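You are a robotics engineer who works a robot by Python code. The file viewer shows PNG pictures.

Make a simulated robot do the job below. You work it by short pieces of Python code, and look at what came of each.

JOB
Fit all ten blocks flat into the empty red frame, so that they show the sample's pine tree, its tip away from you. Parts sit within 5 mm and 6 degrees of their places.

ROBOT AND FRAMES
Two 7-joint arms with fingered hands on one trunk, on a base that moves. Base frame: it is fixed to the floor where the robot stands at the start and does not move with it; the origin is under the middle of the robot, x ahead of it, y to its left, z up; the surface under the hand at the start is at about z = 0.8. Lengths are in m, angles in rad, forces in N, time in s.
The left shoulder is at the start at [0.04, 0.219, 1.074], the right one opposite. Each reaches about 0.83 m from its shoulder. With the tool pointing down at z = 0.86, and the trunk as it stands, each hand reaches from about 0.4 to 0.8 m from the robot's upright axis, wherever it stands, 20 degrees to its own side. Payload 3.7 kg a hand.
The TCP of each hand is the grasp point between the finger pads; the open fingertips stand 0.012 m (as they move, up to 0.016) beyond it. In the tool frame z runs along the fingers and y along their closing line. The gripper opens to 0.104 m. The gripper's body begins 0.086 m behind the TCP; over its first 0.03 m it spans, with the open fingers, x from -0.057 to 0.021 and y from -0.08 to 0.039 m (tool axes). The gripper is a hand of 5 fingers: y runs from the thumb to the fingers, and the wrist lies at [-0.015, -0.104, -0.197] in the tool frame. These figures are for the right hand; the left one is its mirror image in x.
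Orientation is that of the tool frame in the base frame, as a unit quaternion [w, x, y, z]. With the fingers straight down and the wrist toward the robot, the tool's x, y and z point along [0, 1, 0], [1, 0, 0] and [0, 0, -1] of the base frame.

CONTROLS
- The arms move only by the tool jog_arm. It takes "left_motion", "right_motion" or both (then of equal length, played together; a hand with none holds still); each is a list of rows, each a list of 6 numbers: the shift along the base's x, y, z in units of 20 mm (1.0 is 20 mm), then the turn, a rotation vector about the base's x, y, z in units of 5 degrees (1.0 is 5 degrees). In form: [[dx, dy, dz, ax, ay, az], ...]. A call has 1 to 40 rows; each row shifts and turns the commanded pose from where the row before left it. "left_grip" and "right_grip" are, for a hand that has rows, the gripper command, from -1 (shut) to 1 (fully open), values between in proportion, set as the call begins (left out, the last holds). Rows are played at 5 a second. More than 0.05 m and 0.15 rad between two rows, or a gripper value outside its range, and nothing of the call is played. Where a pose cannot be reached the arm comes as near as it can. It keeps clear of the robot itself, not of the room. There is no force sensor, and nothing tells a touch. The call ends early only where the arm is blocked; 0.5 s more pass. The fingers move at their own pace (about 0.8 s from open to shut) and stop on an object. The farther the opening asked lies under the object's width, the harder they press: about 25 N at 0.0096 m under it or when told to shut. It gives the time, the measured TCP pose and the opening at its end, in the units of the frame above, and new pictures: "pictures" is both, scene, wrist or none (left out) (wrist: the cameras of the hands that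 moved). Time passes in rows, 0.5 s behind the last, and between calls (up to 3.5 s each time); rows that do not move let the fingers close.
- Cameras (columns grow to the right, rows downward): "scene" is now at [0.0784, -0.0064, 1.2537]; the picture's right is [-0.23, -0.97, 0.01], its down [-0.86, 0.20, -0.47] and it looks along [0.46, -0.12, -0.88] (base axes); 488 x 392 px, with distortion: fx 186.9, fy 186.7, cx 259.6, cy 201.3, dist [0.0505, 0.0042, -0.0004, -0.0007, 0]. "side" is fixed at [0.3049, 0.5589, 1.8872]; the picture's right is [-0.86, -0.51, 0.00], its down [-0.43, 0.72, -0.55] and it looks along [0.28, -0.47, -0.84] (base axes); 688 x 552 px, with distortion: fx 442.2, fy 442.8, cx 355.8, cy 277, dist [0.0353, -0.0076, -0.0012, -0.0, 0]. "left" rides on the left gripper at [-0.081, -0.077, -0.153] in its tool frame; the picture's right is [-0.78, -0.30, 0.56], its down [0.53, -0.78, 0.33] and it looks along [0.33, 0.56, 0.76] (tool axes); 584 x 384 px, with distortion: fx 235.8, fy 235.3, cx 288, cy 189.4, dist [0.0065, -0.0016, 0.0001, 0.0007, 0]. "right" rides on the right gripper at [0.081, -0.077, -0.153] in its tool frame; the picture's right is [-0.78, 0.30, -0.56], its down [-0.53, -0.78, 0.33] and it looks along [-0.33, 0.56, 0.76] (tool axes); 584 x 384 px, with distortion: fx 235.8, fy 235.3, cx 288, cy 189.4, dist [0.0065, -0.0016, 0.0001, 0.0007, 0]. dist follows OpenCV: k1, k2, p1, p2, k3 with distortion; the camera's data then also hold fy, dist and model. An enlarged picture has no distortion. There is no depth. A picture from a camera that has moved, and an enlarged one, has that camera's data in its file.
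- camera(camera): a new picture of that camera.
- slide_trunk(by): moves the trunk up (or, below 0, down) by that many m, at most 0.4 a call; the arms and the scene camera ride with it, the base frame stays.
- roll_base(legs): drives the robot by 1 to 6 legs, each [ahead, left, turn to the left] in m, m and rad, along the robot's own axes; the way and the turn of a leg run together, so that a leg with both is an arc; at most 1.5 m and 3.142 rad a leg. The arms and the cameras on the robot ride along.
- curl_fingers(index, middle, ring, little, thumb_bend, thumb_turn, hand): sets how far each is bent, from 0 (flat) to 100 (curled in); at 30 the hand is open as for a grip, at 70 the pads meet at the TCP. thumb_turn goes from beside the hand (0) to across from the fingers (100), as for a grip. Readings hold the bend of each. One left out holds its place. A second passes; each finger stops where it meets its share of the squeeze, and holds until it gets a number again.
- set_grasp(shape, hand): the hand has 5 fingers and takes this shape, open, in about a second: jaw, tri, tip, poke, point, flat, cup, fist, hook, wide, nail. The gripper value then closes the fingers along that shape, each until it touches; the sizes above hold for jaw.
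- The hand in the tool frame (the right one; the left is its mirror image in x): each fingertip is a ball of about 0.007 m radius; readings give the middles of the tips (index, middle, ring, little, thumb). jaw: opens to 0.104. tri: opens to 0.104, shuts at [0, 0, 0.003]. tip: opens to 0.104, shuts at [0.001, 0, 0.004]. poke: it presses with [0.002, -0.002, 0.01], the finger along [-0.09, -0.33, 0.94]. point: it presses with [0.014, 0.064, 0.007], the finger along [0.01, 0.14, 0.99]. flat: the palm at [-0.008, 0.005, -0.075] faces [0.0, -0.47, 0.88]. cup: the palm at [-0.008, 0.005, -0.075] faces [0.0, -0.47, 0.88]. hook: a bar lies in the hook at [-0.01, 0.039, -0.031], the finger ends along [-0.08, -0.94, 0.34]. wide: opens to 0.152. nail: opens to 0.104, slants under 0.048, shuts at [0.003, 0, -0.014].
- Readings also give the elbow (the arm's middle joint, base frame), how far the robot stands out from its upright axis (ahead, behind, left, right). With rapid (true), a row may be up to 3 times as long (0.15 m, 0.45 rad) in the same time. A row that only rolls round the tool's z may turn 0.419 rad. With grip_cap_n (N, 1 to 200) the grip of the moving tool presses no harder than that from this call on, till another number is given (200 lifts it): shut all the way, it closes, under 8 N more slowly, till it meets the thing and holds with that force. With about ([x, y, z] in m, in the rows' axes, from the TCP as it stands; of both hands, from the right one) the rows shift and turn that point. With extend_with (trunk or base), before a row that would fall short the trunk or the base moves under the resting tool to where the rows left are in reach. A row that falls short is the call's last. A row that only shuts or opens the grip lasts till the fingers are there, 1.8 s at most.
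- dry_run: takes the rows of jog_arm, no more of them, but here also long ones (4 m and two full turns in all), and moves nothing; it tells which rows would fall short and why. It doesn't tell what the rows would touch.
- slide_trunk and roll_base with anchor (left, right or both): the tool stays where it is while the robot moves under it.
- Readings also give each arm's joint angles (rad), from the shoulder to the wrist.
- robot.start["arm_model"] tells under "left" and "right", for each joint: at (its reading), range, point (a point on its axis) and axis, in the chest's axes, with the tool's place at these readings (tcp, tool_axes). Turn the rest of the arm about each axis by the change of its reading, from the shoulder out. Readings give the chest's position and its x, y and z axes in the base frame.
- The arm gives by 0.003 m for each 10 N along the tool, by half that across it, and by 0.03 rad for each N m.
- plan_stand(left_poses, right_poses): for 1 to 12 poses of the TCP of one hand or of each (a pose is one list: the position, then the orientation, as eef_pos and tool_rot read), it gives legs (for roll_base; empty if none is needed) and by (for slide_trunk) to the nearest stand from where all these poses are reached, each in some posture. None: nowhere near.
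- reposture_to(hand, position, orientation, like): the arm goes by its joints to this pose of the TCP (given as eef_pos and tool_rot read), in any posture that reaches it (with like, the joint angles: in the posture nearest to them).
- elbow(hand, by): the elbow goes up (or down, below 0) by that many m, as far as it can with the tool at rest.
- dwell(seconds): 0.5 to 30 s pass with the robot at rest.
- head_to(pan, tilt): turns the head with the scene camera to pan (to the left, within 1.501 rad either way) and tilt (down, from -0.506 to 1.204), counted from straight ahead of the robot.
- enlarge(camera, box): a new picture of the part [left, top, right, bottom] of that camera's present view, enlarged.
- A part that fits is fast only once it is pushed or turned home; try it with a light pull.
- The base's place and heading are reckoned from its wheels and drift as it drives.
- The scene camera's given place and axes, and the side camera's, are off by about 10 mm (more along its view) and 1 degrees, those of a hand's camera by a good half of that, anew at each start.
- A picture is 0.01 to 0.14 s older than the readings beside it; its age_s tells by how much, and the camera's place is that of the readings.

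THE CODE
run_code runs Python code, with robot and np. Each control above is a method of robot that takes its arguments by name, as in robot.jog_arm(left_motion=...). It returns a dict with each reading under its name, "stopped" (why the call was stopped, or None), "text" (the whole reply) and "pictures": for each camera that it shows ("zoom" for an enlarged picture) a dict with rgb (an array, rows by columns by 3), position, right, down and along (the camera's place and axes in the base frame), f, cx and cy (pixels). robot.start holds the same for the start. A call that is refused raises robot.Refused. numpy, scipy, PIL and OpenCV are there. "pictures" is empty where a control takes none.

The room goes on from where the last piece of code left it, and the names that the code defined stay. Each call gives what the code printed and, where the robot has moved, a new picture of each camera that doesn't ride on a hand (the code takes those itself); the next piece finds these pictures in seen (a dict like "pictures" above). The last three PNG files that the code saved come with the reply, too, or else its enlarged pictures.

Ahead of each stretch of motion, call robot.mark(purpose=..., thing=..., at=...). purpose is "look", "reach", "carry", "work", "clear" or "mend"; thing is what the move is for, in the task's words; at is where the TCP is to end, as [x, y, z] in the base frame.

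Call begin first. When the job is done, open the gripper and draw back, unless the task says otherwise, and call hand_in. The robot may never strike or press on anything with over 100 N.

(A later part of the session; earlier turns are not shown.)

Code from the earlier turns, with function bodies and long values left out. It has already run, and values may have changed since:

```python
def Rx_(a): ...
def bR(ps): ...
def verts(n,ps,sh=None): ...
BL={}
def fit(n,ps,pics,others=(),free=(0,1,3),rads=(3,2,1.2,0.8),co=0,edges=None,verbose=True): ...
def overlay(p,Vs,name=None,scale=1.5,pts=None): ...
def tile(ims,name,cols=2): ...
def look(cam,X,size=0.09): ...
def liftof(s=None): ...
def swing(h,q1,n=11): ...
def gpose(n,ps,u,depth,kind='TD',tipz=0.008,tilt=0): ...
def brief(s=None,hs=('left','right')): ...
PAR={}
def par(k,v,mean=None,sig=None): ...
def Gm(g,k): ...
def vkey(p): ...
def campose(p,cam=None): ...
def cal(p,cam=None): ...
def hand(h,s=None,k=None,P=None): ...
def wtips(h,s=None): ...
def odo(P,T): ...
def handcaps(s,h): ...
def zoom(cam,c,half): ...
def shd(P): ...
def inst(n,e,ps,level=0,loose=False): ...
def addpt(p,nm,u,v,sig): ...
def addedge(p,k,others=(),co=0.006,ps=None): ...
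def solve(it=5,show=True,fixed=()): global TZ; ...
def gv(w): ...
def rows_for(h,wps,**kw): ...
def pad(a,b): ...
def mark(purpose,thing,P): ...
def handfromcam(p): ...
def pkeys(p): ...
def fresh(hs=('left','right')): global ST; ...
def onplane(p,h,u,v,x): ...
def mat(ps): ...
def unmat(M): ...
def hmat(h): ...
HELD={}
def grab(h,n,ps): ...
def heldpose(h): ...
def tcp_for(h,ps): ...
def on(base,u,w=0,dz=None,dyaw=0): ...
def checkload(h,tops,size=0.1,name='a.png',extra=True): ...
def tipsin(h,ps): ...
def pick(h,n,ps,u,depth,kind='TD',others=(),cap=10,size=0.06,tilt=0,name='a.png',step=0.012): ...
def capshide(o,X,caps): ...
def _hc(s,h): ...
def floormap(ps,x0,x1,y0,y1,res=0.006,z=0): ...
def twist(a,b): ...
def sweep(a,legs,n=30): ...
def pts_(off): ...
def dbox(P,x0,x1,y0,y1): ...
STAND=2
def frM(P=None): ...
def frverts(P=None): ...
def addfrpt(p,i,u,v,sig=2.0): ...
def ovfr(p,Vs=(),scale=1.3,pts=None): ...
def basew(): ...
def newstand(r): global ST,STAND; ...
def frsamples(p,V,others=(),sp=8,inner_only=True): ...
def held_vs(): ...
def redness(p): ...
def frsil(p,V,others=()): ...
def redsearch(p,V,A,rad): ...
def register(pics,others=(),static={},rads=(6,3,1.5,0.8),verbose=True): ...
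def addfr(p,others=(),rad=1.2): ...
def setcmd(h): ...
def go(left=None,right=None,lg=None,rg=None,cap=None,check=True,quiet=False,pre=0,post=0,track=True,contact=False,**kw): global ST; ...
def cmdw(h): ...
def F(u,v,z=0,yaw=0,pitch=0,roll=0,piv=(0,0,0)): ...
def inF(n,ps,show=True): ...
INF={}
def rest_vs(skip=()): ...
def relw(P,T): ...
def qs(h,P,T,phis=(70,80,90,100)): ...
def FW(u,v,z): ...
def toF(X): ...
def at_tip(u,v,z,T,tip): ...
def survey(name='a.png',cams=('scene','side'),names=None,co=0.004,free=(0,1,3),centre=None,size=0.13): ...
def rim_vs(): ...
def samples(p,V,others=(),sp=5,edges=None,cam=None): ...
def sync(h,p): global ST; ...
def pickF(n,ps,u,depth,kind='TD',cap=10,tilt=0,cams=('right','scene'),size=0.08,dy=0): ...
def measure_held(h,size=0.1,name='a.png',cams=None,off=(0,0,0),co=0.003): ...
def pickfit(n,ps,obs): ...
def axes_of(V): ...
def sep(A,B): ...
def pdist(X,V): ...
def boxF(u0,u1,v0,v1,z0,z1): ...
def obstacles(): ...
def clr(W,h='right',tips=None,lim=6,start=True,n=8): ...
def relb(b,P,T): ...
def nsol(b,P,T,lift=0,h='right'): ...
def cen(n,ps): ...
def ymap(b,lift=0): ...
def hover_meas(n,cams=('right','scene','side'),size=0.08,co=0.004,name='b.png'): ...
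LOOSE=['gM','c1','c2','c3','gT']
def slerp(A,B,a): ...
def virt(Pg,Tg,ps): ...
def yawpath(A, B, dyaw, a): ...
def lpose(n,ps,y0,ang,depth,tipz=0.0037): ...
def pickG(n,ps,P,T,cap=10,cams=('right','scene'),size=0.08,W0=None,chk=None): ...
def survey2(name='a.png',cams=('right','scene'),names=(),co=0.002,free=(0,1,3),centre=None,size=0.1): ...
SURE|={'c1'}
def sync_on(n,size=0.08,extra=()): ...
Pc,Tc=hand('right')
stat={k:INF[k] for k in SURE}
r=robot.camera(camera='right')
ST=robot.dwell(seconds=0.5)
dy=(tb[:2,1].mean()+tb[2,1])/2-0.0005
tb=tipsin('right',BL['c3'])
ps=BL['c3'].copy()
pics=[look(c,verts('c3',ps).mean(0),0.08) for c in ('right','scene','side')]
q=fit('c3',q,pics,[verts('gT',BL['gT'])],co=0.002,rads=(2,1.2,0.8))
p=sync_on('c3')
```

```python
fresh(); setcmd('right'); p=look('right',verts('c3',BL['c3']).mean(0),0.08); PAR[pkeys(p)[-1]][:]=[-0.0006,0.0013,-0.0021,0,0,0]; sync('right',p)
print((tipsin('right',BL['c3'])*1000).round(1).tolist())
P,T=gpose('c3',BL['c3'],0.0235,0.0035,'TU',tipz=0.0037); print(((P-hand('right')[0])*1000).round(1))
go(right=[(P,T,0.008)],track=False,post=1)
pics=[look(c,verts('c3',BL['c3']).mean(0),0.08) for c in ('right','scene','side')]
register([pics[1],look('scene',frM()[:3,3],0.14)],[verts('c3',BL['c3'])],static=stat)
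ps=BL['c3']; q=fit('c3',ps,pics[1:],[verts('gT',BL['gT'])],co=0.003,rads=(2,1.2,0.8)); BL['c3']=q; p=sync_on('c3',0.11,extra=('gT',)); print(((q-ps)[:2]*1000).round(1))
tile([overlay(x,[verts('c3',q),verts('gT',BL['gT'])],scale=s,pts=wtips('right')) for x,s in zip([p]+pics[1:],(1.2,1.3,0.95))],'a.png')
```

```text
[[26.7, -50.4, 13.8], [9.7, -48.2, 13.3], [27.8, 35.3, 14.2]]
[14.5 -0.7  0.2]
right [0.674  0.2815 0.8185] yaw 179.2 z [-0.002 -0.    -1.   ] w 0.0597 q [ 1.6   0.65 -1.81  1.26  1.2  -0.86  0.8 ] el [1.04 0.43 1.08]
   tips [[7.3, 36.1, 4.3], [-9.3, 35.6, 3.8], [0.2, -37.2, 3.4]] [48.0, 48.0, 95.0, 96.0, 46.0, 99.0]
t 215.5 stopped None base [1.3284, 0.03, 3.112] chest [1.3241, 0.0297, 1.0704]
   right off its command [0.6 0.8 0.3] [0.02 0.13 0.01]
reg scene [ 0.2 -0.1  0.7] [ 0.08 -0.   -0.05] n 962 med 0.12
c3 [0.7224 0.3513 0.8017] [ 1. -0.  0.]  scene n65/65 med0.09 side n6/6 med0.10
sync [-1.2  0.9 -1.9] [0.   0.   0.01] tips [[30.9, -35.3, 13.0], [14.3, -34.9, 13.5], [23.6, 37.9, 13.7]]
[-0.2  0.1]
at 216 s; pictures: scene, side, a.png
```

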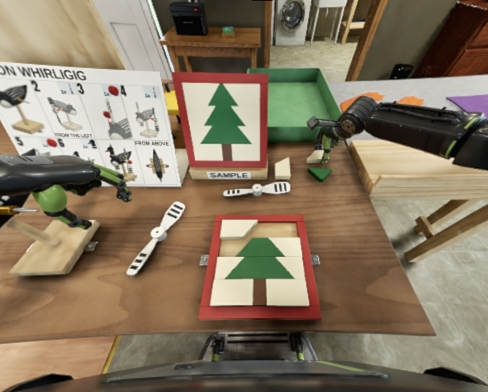

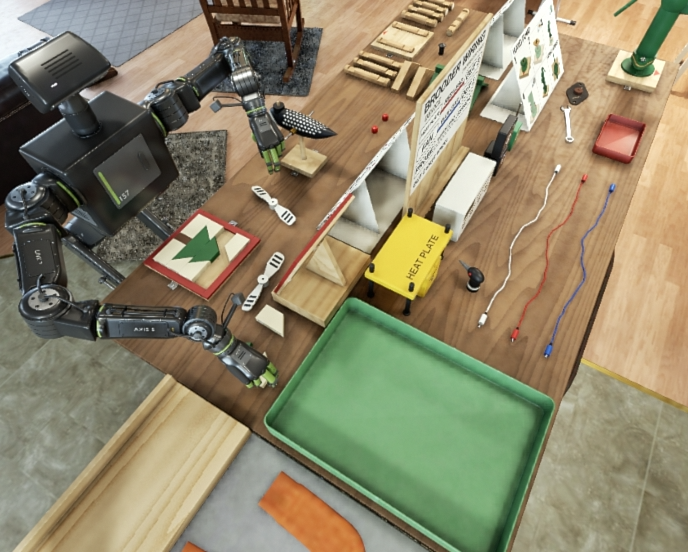

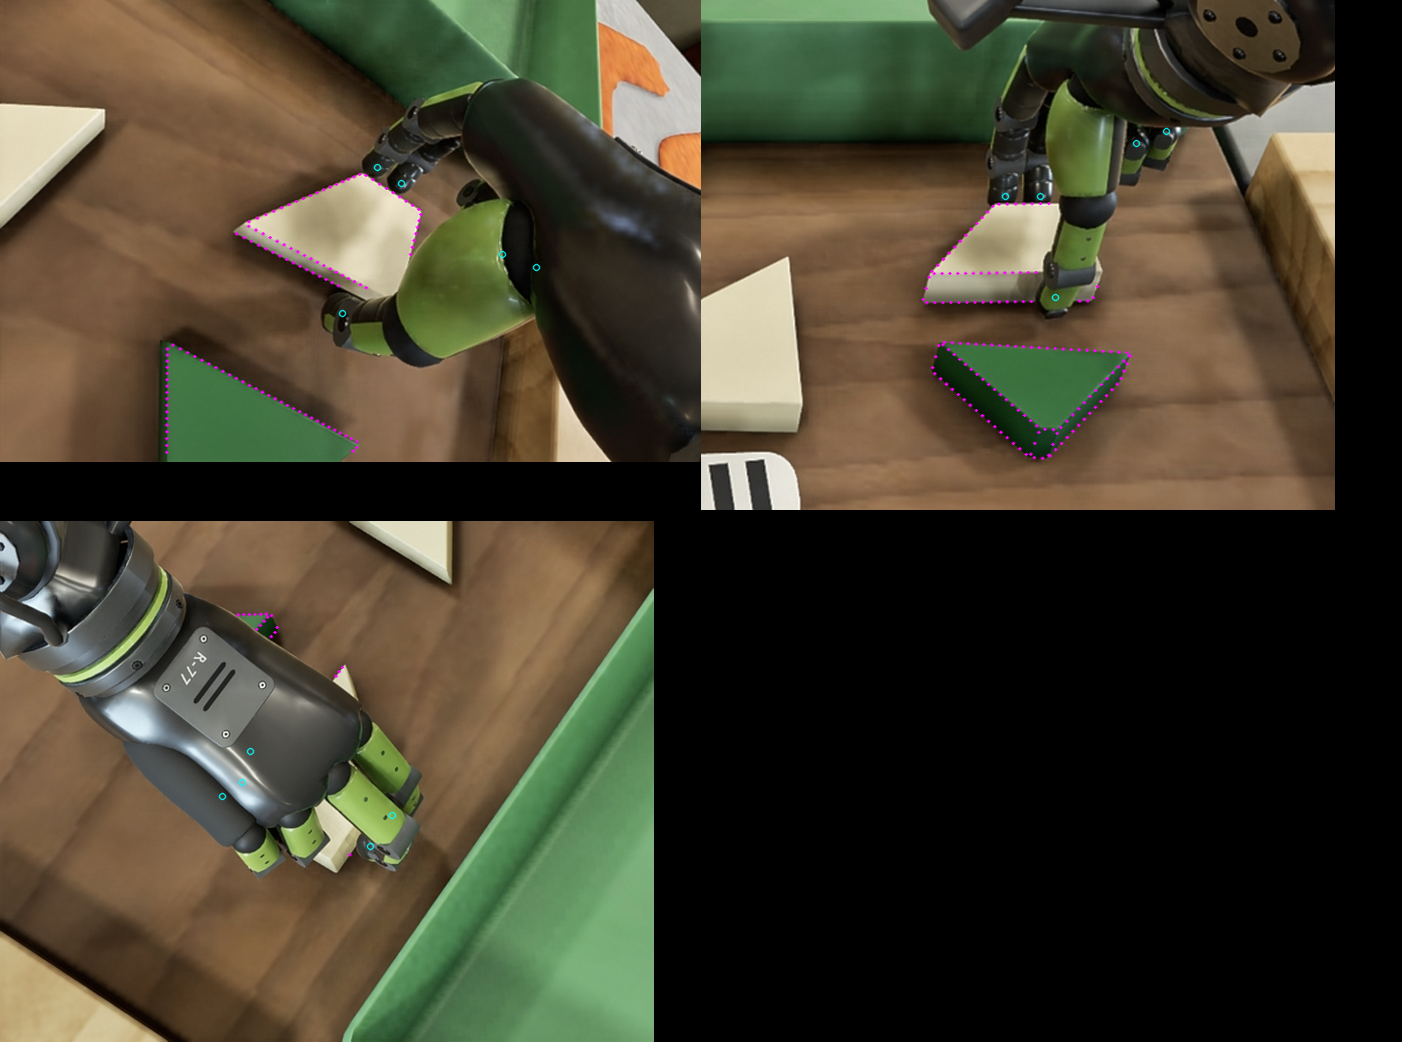

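```python
mark('reach','cream block c3',hand('right')[0])
go(right=[],rg=-1,cap=10)
pics=[look(c,verts('c3',BL['c3']).mean(0),0.08) for c in ('right','scene')]
PAR[pkeys(pics[0])[-1]][:]=[-0.0012,0.0009,-0.0019,0,0,0]; sync('right',pics[0])
register([pics[1],look('scene',frM()[:3,3],0.14)],[verts('c3',BL['c3'])],static=stat)
q=fit('c3',BL['c3'],pics,[verts('gT',BL['gT'])],co=0.003,rads=(2,1.2,0.8)); tb=tipsin('right',q)*1000; print(tb.round(1).tolist())
assert 0.039<ST['right_grip_width']<0.047 and abs(ST['right_fingertips'][4][1]+0.030)<0.005 and tb[:,2].max()<15.5
grab('right','c3',q); LOOSE.remove('c3')
Pc,Tc=hand('right'); P2,T2=tcp_for('right',F(-90,28,40))
W=[(Pc+[0,0,0.016],Tc,0.016),(Pc+[0.012,-0.002,0.045],yawpath(Tc,T2,179,0.05),0.032),((Pc+P2)/2+[0.02,0.04,0.035],yawpath(Tc,T2,179,0.53),0.04),(P2,T2,0.04),(*tcp_for('right',F(-98,24.5,27)),0.014),(*tcp_for('right',F(-98.3,24.6,22.5)),0.006)]
clr(W+[tcp_for('right',F(-98.3,24.6,11))]); print(len(rows_for('right',W,ang=8.5)))
mark('carry','cream block c3',tcp_for('right',F(-98.3,24.6,11))[0])
go(right=W,track=False,ang=8.5)
q,pics=measure_held('right',size=0.1)
```

```text
right [0.6741 0.2813 0.8184] yaw 179.2 z [-0.002 -0.    -1.   ] w 0.0422 q [ 1.6   0.65 -1.81  1.26  1.2  -0.86  0.8 ] el [1.04 0.43 1.08]
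   tips [[9.4, 26.8, 3.8], [-9.5, 26.8, 4.5], [-0.6, -33.7, 2.8]] [54.0, 55.0, 98.0, 99.0, 54.0, 100.0]
t 217.0 stopped None base [1.3284, 0.03, 3.112] chest [1.3242, 0.0298, 1.0704]
reg scene [ 0.2 -0.   0.6] [ 0.08 -0.01 -0.04] n 961 med 0.12
c3 [0.726  0.3509 0.8017] [ 0.6 -0.   0. ]  right n109/110 med0.11 scene n69/70 med0.23
[[32.9, -29.2, 13.4], [14.0, -29.4, 12.7], [22.4, 31.2, 14.3]]
 leg 1 
 leg 2 
 leg 3 
 leg 4 
 leg 5 
 leg 6 blk/n3 5.4 blk/n1 5.4 blk/gM 5.4
 leg 7 mid/n1 -0.3 idx/n1 0.4 th/n3 1.3 blk/n1 1.5 blk/n3 1.6 blk/rimL 2.0 blk/gM 2.0 idx/gM 4.5
27
right [ 1.0233 -0.0282  0.8487] yaw -1.5 z [ 0.002 -0.001 -1.   ] w 0.0428 q [ 1.48  0.04 -1.54  1.52  2.13 -1.64 -1.64] el [0.98 0.25 1.04]
   tips [[8.1, 26.8, 4.2], [-9.0, 26.2, 3.5], [1.4, -33.4, 3.0]] [55.0, 55.0, 100.0, 100.0, 54.0, 100.0]
t 222.9 stopped None base [1.3284, 0.03, 3.112] chest [1.3244, 0.0276, 1.0697]
   right off its command [ 1.  -0.2  0.6] [-0.05 -0.11 -0.19]
reg right [ 1.  -0.9  0.2] [-0.01  0.06 -0.02] n 945 med 0.18
reg scene [-0.3 -0.9  1.1] [-0.02  0.06 -0.05] n 1074 med 0.15
c3 [1.0788 0.0078 0.8326] [178.6  -0.2   0.2]  right n93/100 med0.07 scene n67/70 med0.18 side n48/52 med0.20
  vs expected [-1.   0.5  0.5] [-1.3 -0.2  0.1]
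  c3 in frame: uvz [-98.   26.3  23.1] yaw -1.5 pitch,roll [-0.2  0.2] bottom corners [[-98.6, 1.7, 23.2], [-59.3, 0.7, 23.1], [-18.9, 48.8, 22.8], [-97.4, 50.9, 23.0]]
  tips in block [[31.8, -29.5, 12.5], [14.6, -29.5, 13.2], [23.1, 30.4, 13.8]] in frame [[-67.0, -4.0, 35.6], [-84.1, -3.5, 36.4], [-74.1, 56.2, 36.7]]
at 223 s; pictures: scene, side, a.png
```

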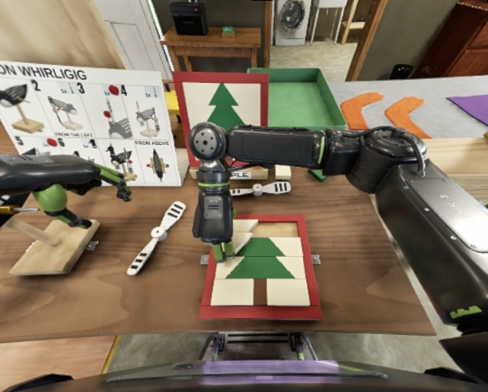

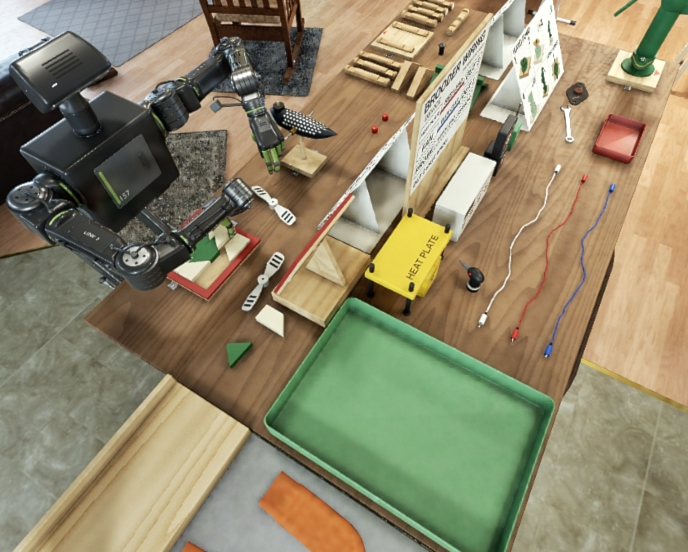

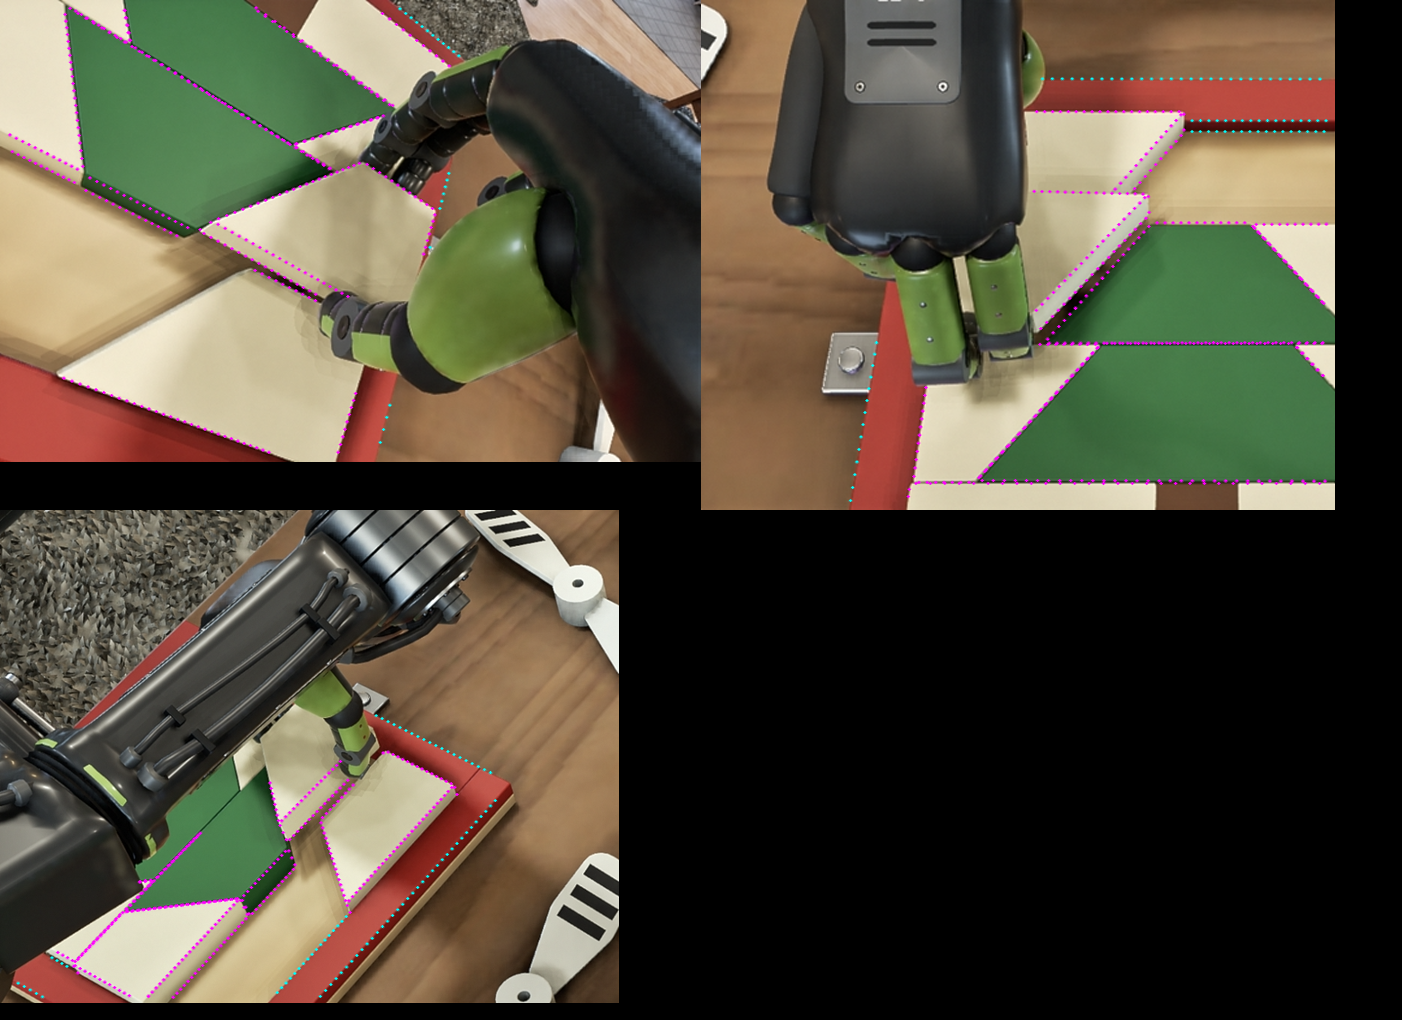

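```python
W=[(*tcp_for('right',F(-98.3,24.6,19.5)),0.005)]
go(right=W,track=False,contact=True)
q,pics=measure_held('right',size=0.1); clr([tcp_for('right',unmat(mat(q)-np.outer([0,0,0.008,0],[0,0,0,1])))])
```

```text
right [ 1.024  -0.0293  0.8453] yaw 0.1 z [-0.004  0.001 -1.   ] w 0.0424 q [ 1.48  0.03 -1.55  1.51  2.12 -1.65 -1.66] el [0.97 0.25 1.04]
   tips [[8.2, 26.1, 4.2], [-9.0, 26.2, 3.5], [0.2, -33.2, 3.0]] [55.0, 55.0, 100.0, 100.0, 53.0, 100.0]
t 223.6 stopped None base [1.3284, 0.03, 3.112] chest [1.3244, 0.0275, 1.0697]
   right off its command [ 0.3 -0.6  0.3] [-0.1   0.1  -0.02]
reg right [ 0.7 -0.9  0.1] [-0.02  0.07 -0.12] n 936 med 0.16
reg scene [ 0.1 -1.1  1.1] [-0.04  0.03  0.02] n 1070 med 0.14
c3 [1.0802 0.0067 0.8292] [-1.792e+02  0.000e+00  1.000e-01]  right n94/99 med0.05 scene n66/70 med0.13 side n52/53 med0.19
  vs expected [ 0.3 -0.3  0. ] [ 0.6 -0.2  0. ]
  c3 in frame: uvz [-99.1  24.9  19.7] yaw 0.8 pitch,roll [0.  0.1] bottom corners [[-98.8, 0.3, 19.7], [-59.5, 0.9, 19.6], [-21.0, 50.6, 19.5], [-99.5, 49.5, 19.7]]
  tips in block [[31.8, -28.9, 12.4], [14.6, -29.4, 13.1], [22.5, 30.2, 13.9]] in frame [[-66.9, -3.6, 32.0], [-84.1, -4.3, 32.7], [-77.0, 55.4, 33.5]]
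 leg 1 idx/n1 -0.0 blk/n3 0.5 mid/n1 0.7 th/n3 1.4 blk/n1 1.9 blk/rimL 2.6 blk/gM 3.0 idx/gM 5.2
at 224 s; pictures: scene, side, a.png
```

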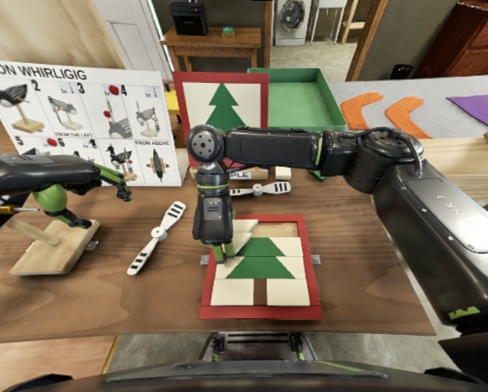

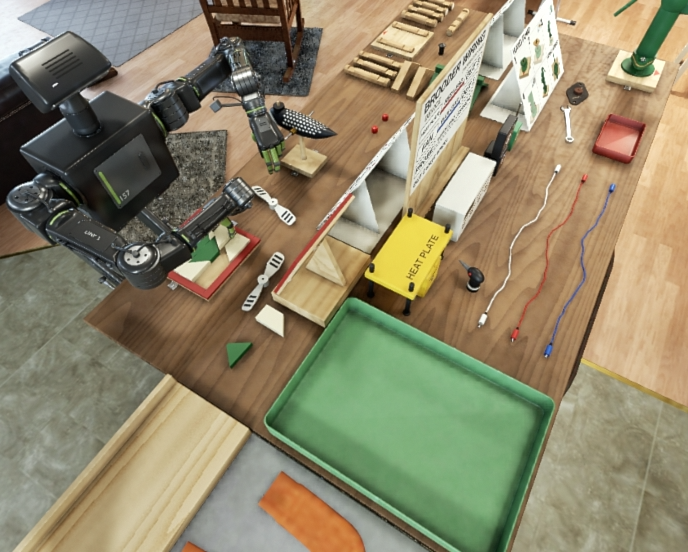

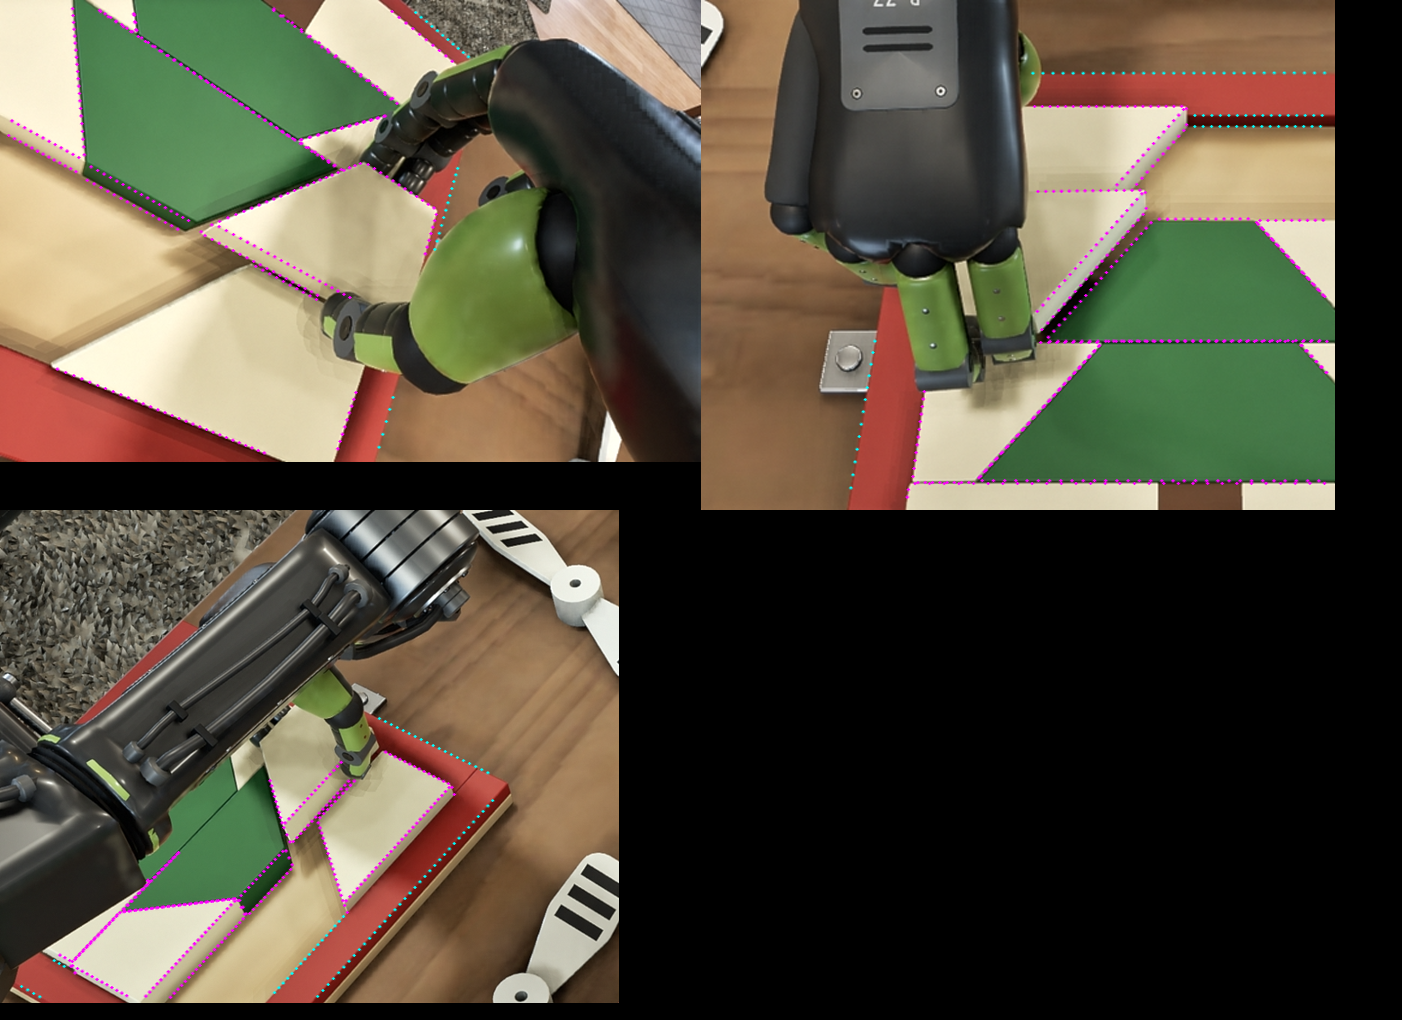

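```python
W=[(*tcp_for('right',F(-98.2,24.3,17.5,0.3)),0.003),(*tcp_for('right',F(-98.2,24.2,12.0,0.3)),0.003)]
clr(W); go(right=W,track=False,contact=True)
q,pics=measure_held('right',size=0.1)
```

```text
leg 1 blk/n3 1.2 blk/n1 1.3 blk/gM 1.8 idx/n1 5.8
 leg 2 idx/n1 0.3 mid/n1 1.0 blk/n1 1.2 blk/n3 1.6 blk/gM 1.7 th/n3 1.8 blk/rimL 2.9 idx/gM 5.2
right [ 1.0262 -0.0277  0.8377] yaw -0.4 z [-0.003  0.    -1.   ] w 0.0424 q [ 1.47  0.03 -1.56  1.52  2.11 -1.64 -1.65] el [0.98 0.25 1.04]
   tips [[8.2, 26.1, 4.2], [-9.0, 26.2, 3.5], [0.2, -33.2, 3.0]] [55.0, 55.0, 100.0, 100.0, 53.0, 100.0]
t 224.6 stopped None base [1.3284, 0.03, 3.112] chest [1.3245, 0.0276, 1.0697]
   right off its command [1.2 0.1 0.2] [-0.29  0.05  0.01]
reg right [ 1.6 -0.5 -0.4] [-0.03  0.01 -0.04] n 906 med 0.17
reg scene [ 0.2 -0.4  0.9] [0.03 0.01 0.02] n 1086 med 0.17
c3 [1.0817 0.0078 0.8221] [-179.8   -0.3    0.2]  right n97/97 med0.09 scene n44/45 med0.25 side n43/43 med0.12
  vs expected [-0.1 -0.  -0. ] [-0.1 -0.3  0.1]
  c3 in frame: uvz [-98.   23.4  12.6] yaw 0.2 pitch,roll [-0.3  0.2] bottom corners [[-98.0, -1.2, 12.7], [-58.6, -1.0, 12.6], [-19.6, 48.2, 12.2], [-98.1, 48.0, 12.4]]
  tips in block [[31.8, -29.0, 12.3], [14.6, -29.5, 13.0], [22.4, 30.1, 14.1]] in frame [[-66.1, -5.4, 25.0], [-83.3, -6.0, 25.7], [-75.7, 53.7, 26.4]]
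at 225 s; pictures: scene, side, a.png
```

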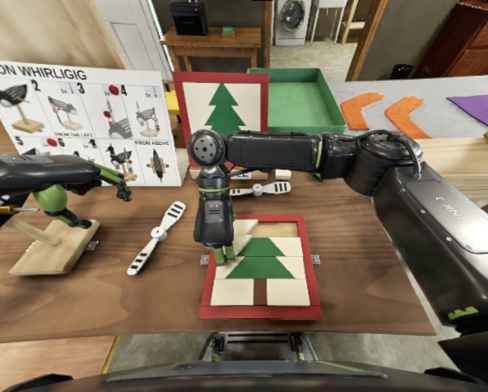

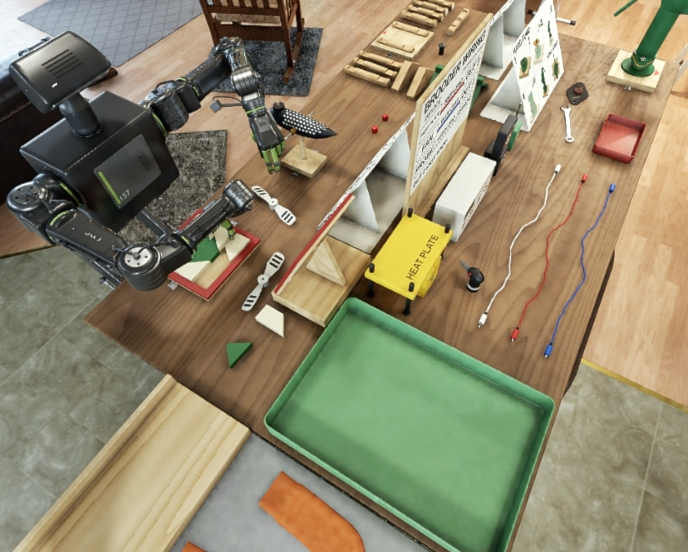

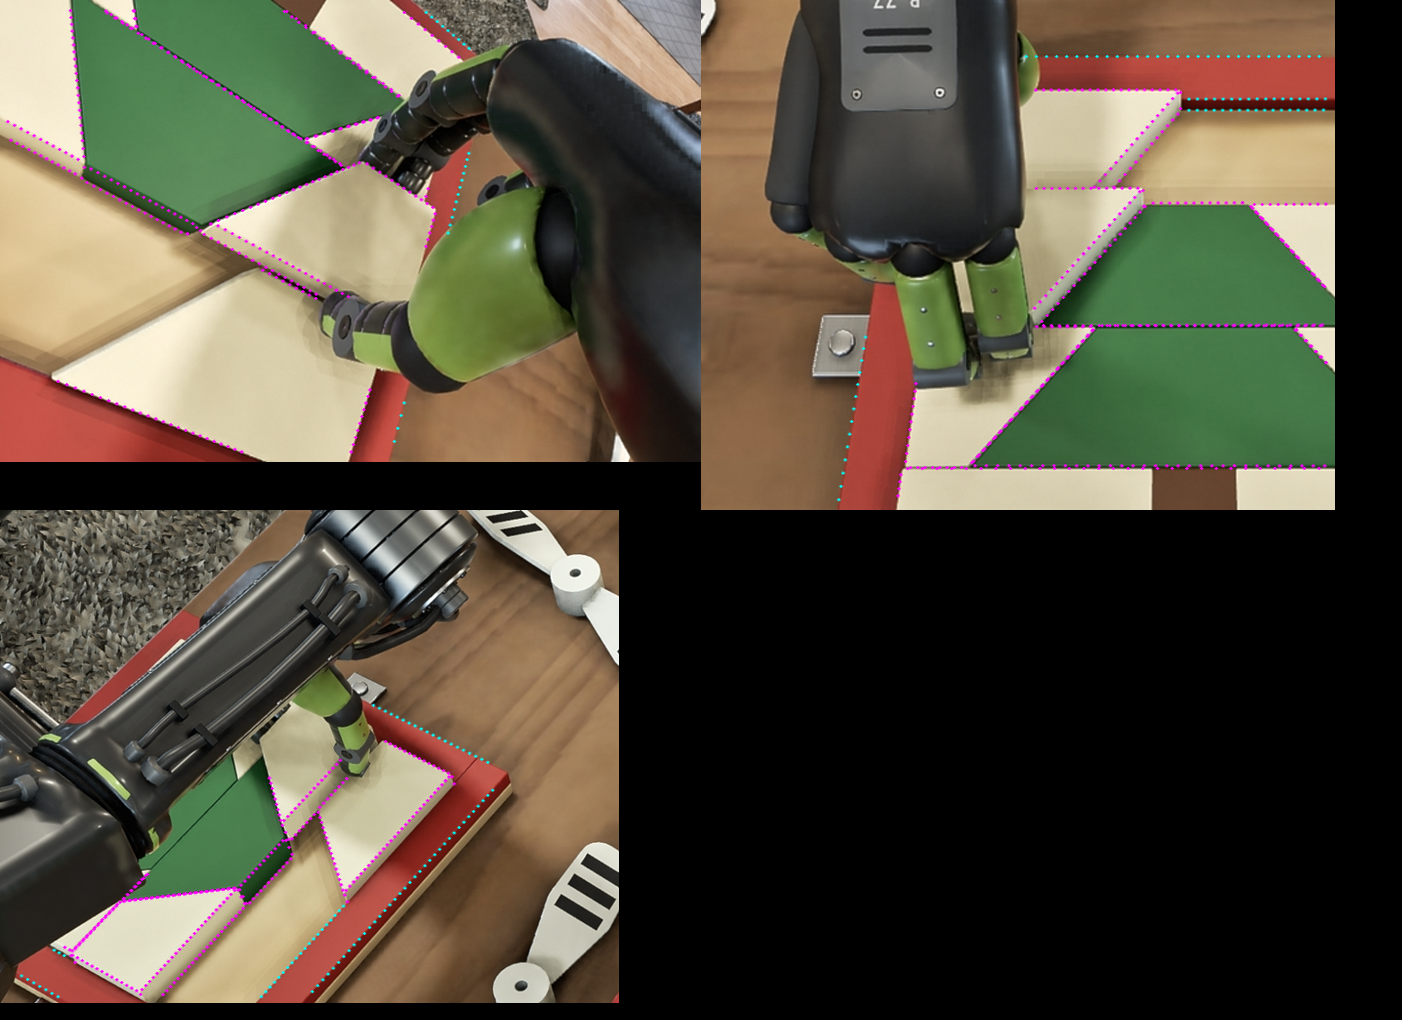

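```python
mark('clear','cream block c3',hand('right')[0])
go(right=[],rg=gv(0.061)); HELD.pop('right'); INF['c3']=F(-98.2,23.8,0)
pics=survey2('a.png',cams=('right','scene','side'),names=['c3'],centre=FW(-55,25,15),free=range(6),co=0.002); inF('c3',INF['c3']);
```

```text
right [ 1.0263 -0.0278  0.838 ] yaw -0.4 z [-0.003 -0.    -1.   ] w 0.0614 q [ 1.47  0.03 -1.56  1.52  2.11 -1.64 -1.65] el [0.98 0.25 1.04]
   tips [[8.9, 37.0, 3.7], [-9.3, 38.7, 3.6], [0.1, -38.9, 3.7]] [46.0, 46.0, 97.0, 98.0, 46.0, 99.0]
t 225.9 stopped None base [1.3284, 0.03, 3.112] chest [1.3245, 0.0276, 1.0697]
reg right [ 1.7 -0.5 -0.3] [-0.02 -0.01 -0.04] n 968 med 0.16
reg scene [-0.2 -0.7  1.1] [-0.    0.06  0.  ] n 1170 med 0.14
  c3 u -96.3 v 25.0 z 0.0 yaw -0.2 [0.1 0.3]
  tips [[-65.3, -16.4, 25.8], [-83.5, -18.6, 25.9], [-76.2, 59.2, 26.1]]
  c3 in frame: uvz [-96.3  25.    0. ] yaw -0.2 pitch,roll [0.1 0.3] bottom corners [[-96.4, 0.4, -0.0], [-57.1, 0.3, -0.2], [-17.7, 49.3, -0.3], [-96.2, 49.5, 0.1]]
at 226 s; pictures: scene, side, a.png
```

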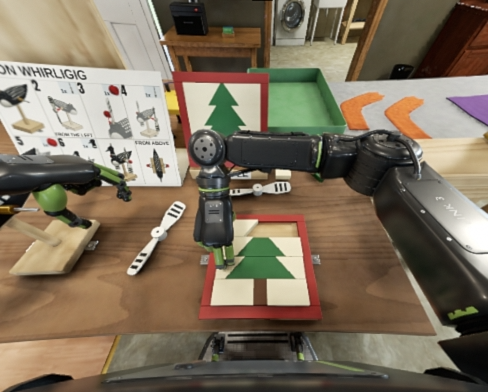

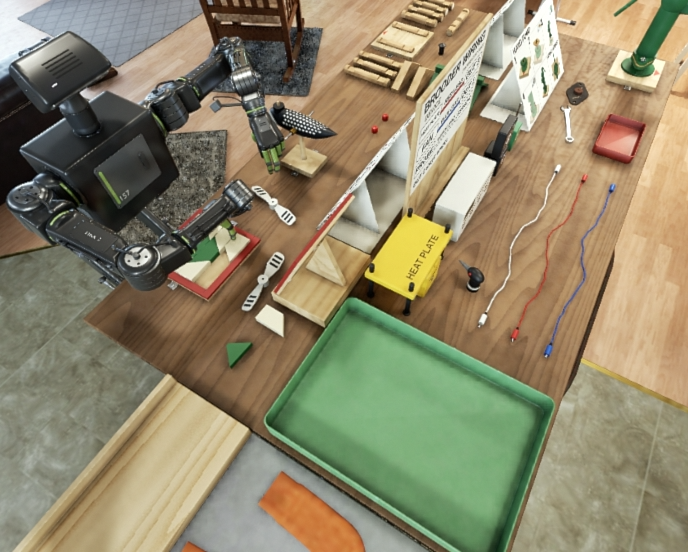

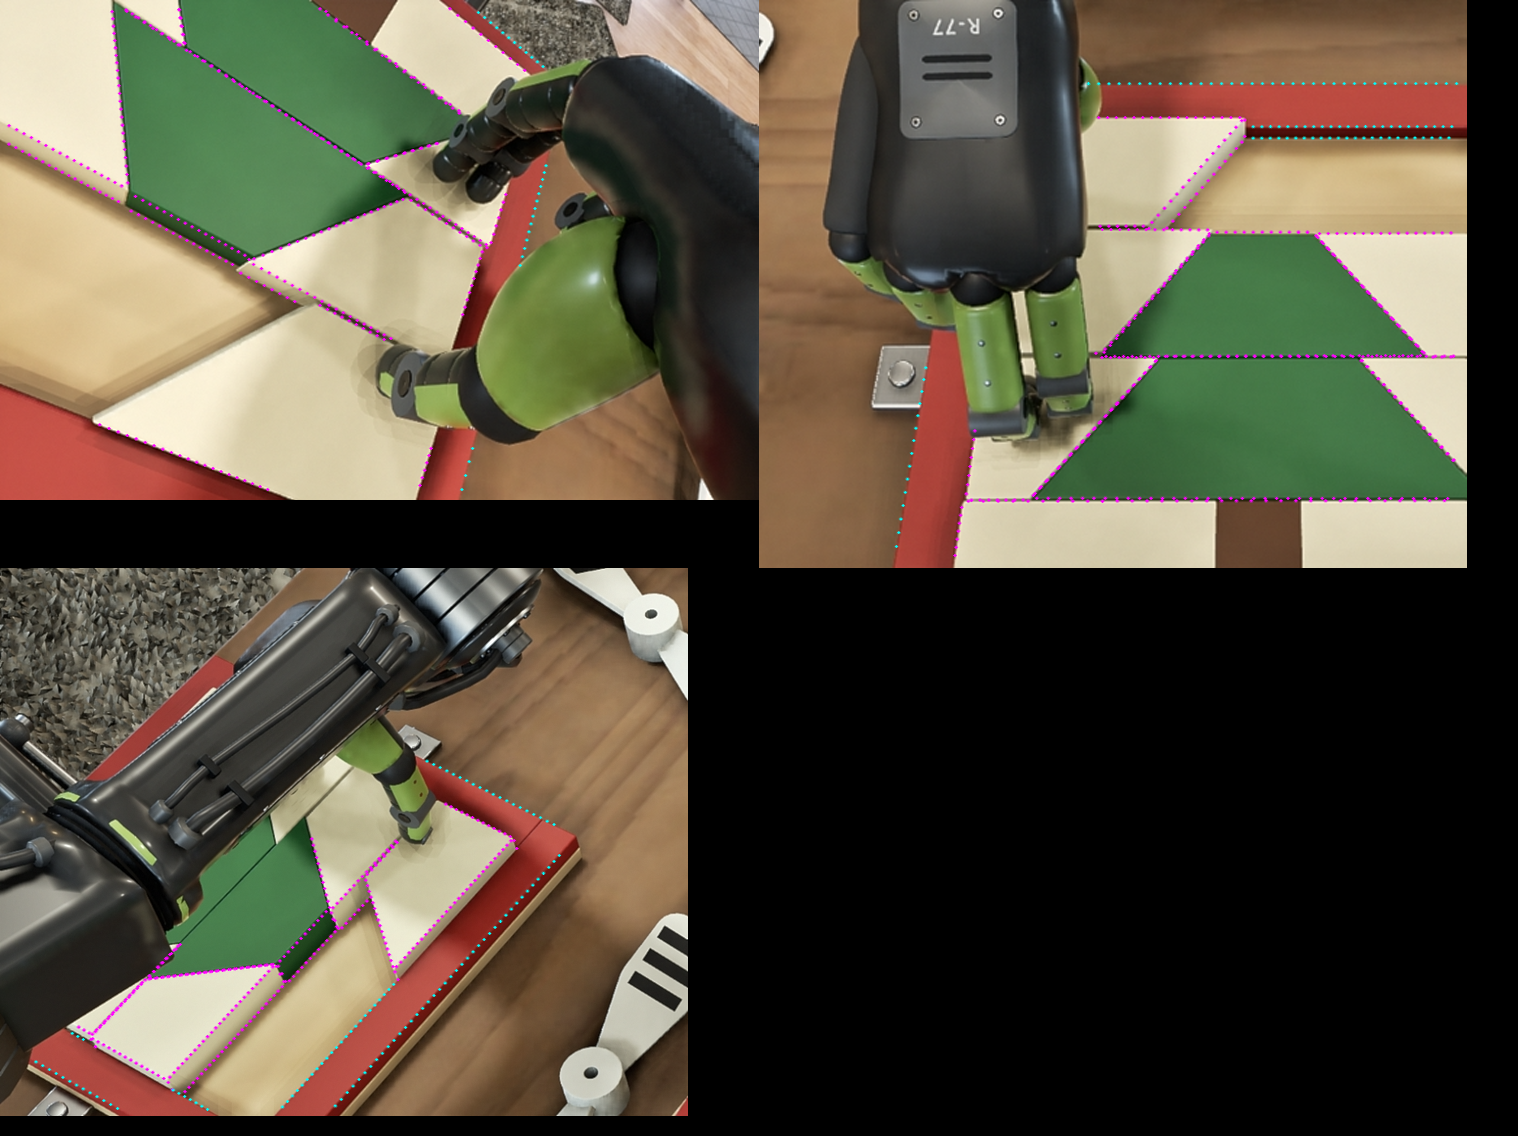

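```python
INF['c3']=F(-96.3,25.0,0,-0.2)
Pc,Tc=hand('right'); th=np.array(ST['right_fingertips'][4]); Rf=frM()[:3,:3]
Tp=Rf@Rx_(np.radians(-11))@Rf.T@Tc
W=[(*at_tip(-60,62,30,slerp(Tc,Tp,0.3),th),0.018),(*at_tip(-22,63,27,Tp,th),0.02),(*at_tip(-20.5,60.5,13,Tp,th),0.008)]
clr(W+[at_tip(-26.5,53.2,13,Tp,th)]); mark('work','cream block c3',at_tip(-26.5,53.2,13,Tp,th)[0])
go(right=W,track=False)
pics=survey2('b.png',cams=('right','scene'),names=['c3'],centre=FW(-35,35,15),co=0.001)
```

```text
leg 1 th/n3 2.5 idx/n1 2.8 mid/n1 2.9
 leg 2 th/n3 3.8
 leg 3 idx/gB 3.1 mid/gB 3.6 th/n3 3.7 th/c3 4.2 th/gM 5.6
 leg 4 th/c3 -3.1 th/gM 2.9 idx/gB 3.1 mid/gB 3.6 th/n3 4.3
right [1.0253 0.0275 0.8335] yaw -0.4 z [ 0.184 -0.006 -0.983] w 0.061 q [ 1.39  0.17 -1.54  1.51  2.2  -1.74 -1.76] el [0.98 0.29 1.02]
   tips [[8.9, 37.0, 3.7], [-9.3, 38.7, 3.6], [0.1, -38.9, 3.7]] [46.0, 47.0, 95.0, 96.0, 46.0, 99.0]
t 227.3 stopped None base [1.3284, 0.0299, 3.112] chest [1.324, 0.0282, 1.0732]
   right off its command [ 1.5 -1.7  1.7] [-0.24  0.24 -0.1 ]
reg right [ 2.5 -0.6  0.6] [-0.02 -0.03 -0.1 ] n 1019 med 0.13
reg scene [ 0.8 -0.5  0.9] [ 0.05 -0.07  0.02] n 1066 med 0.14
  c3 u -96.3 v 25.0 z 0.0 yaw 0.1 
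  tips [[-10.8, -14.3, 28.2], [-29.0, -16.5, 28.7], [-21.6, 60.0, 14.4]]
at 227 s; pictures: scene, side, b.png
```

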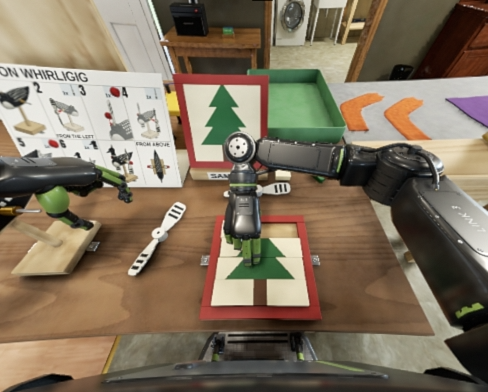

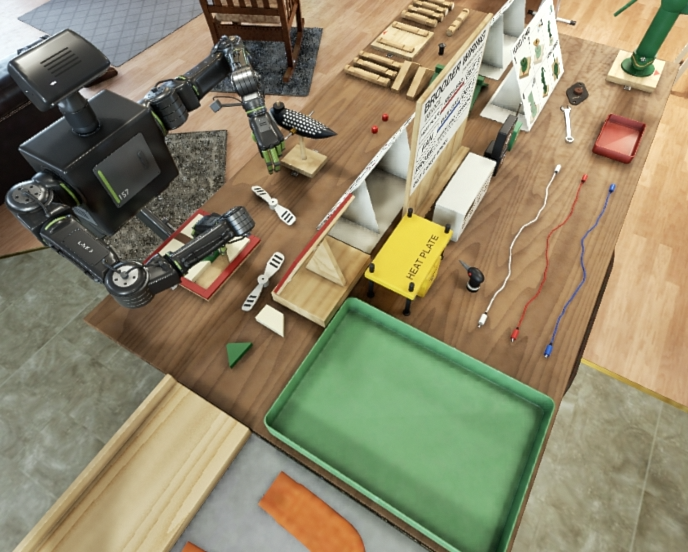

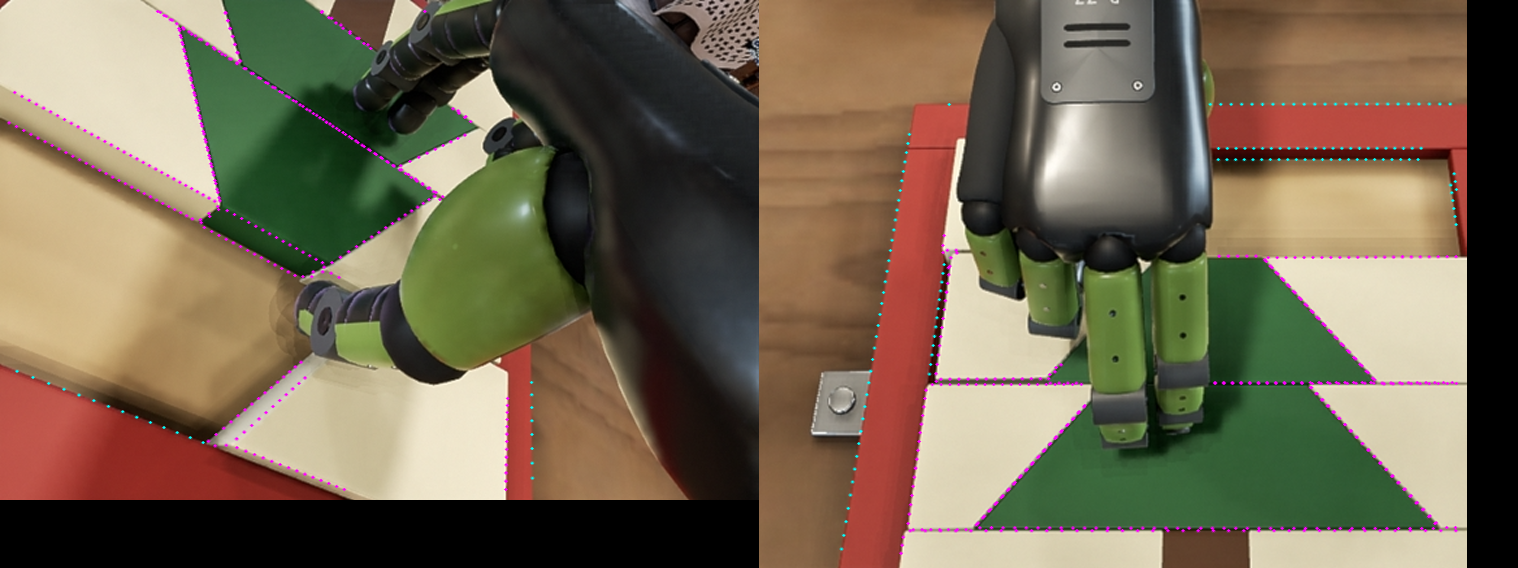

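```python
Pc,Tc=hand('right')
W=[(*at_tip(-23.5,56.8,12.5,Tc,th),0.005),(*at_tip(-29,53.0,12.5,Tc,th),0.0035)]
clr(W); go(right=W,track=False,contact=True)
INF['c3']=F(-98,23.8,0)
pics=survey2('b.png',cams=('right','scene'),names=['c3','gM'],centre=FW(-40,30,15),co=0.0015); inF('c3',INF['c3']);
```

```text
leg 1 th/c3 0.0 idx/gB 2.3 mid/gB 2.8 th/gM 3.3 th/n3 4.1 th/floor 5.5
 leg 2 th/c3 -3.8 idx/gB 2.3 th/n3 2.4 mid/gB 2.8 th/gM 3.4 th/floor 5.5
right [1.0327 0.0215 0.8314] yaw -0.4 z [ 0.186 -0.005 -0.982] w 0.0614 q [ 1.38  0.16 -1.54  1.52  2.2  -1.73 -1.74] el [0.98 0.29 1.01]
   tips [[8.9, 37.0, 3.7], [-9.2, 35.7, 4.0], [-0.2, -40.0, 3.0]] [46.0, 47.0, 95.0, 96.0, 46.0, 99.0]
t 228.4 stopped None base [1.3284, 0.03, 3.112] chest [1.3239, 0.0283, 1.0732]
   right off its command [1.2 0.6 0.8] [-0.16  0.07 -0.07]
reg right [1.4 0.1 0.5] [-0.15 -0.02 -0.14] n 778 med 0.13
reg scene [ 2.5 -0.4  0.9] [ 0.05 -0.21  0.18] n 934 med 0.15
  c3 u -98.2 v 23.1 z 0.0 yaw -0.6 
  gM u 2.2 v 23.1 z 0.0 yaw -0.1 
  tips [[-16.3, -20.8, 25.1], [-34.5, -20.0, 24.7], [-27.4, 54.8, 11.7]]
  c3 in frame: uvz [-98.2  23.1   0. ] yaw -0.6 pitch,roll [0. 0.] bottom corners [[-98.4, -1.5, 0.0], [-59.1, -1.8, 0.0], [-19.4, 46.9, 0.0], [-98.0, 47.7, 0.0]]
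at 228 s; pictures: scene, side, b.png
```

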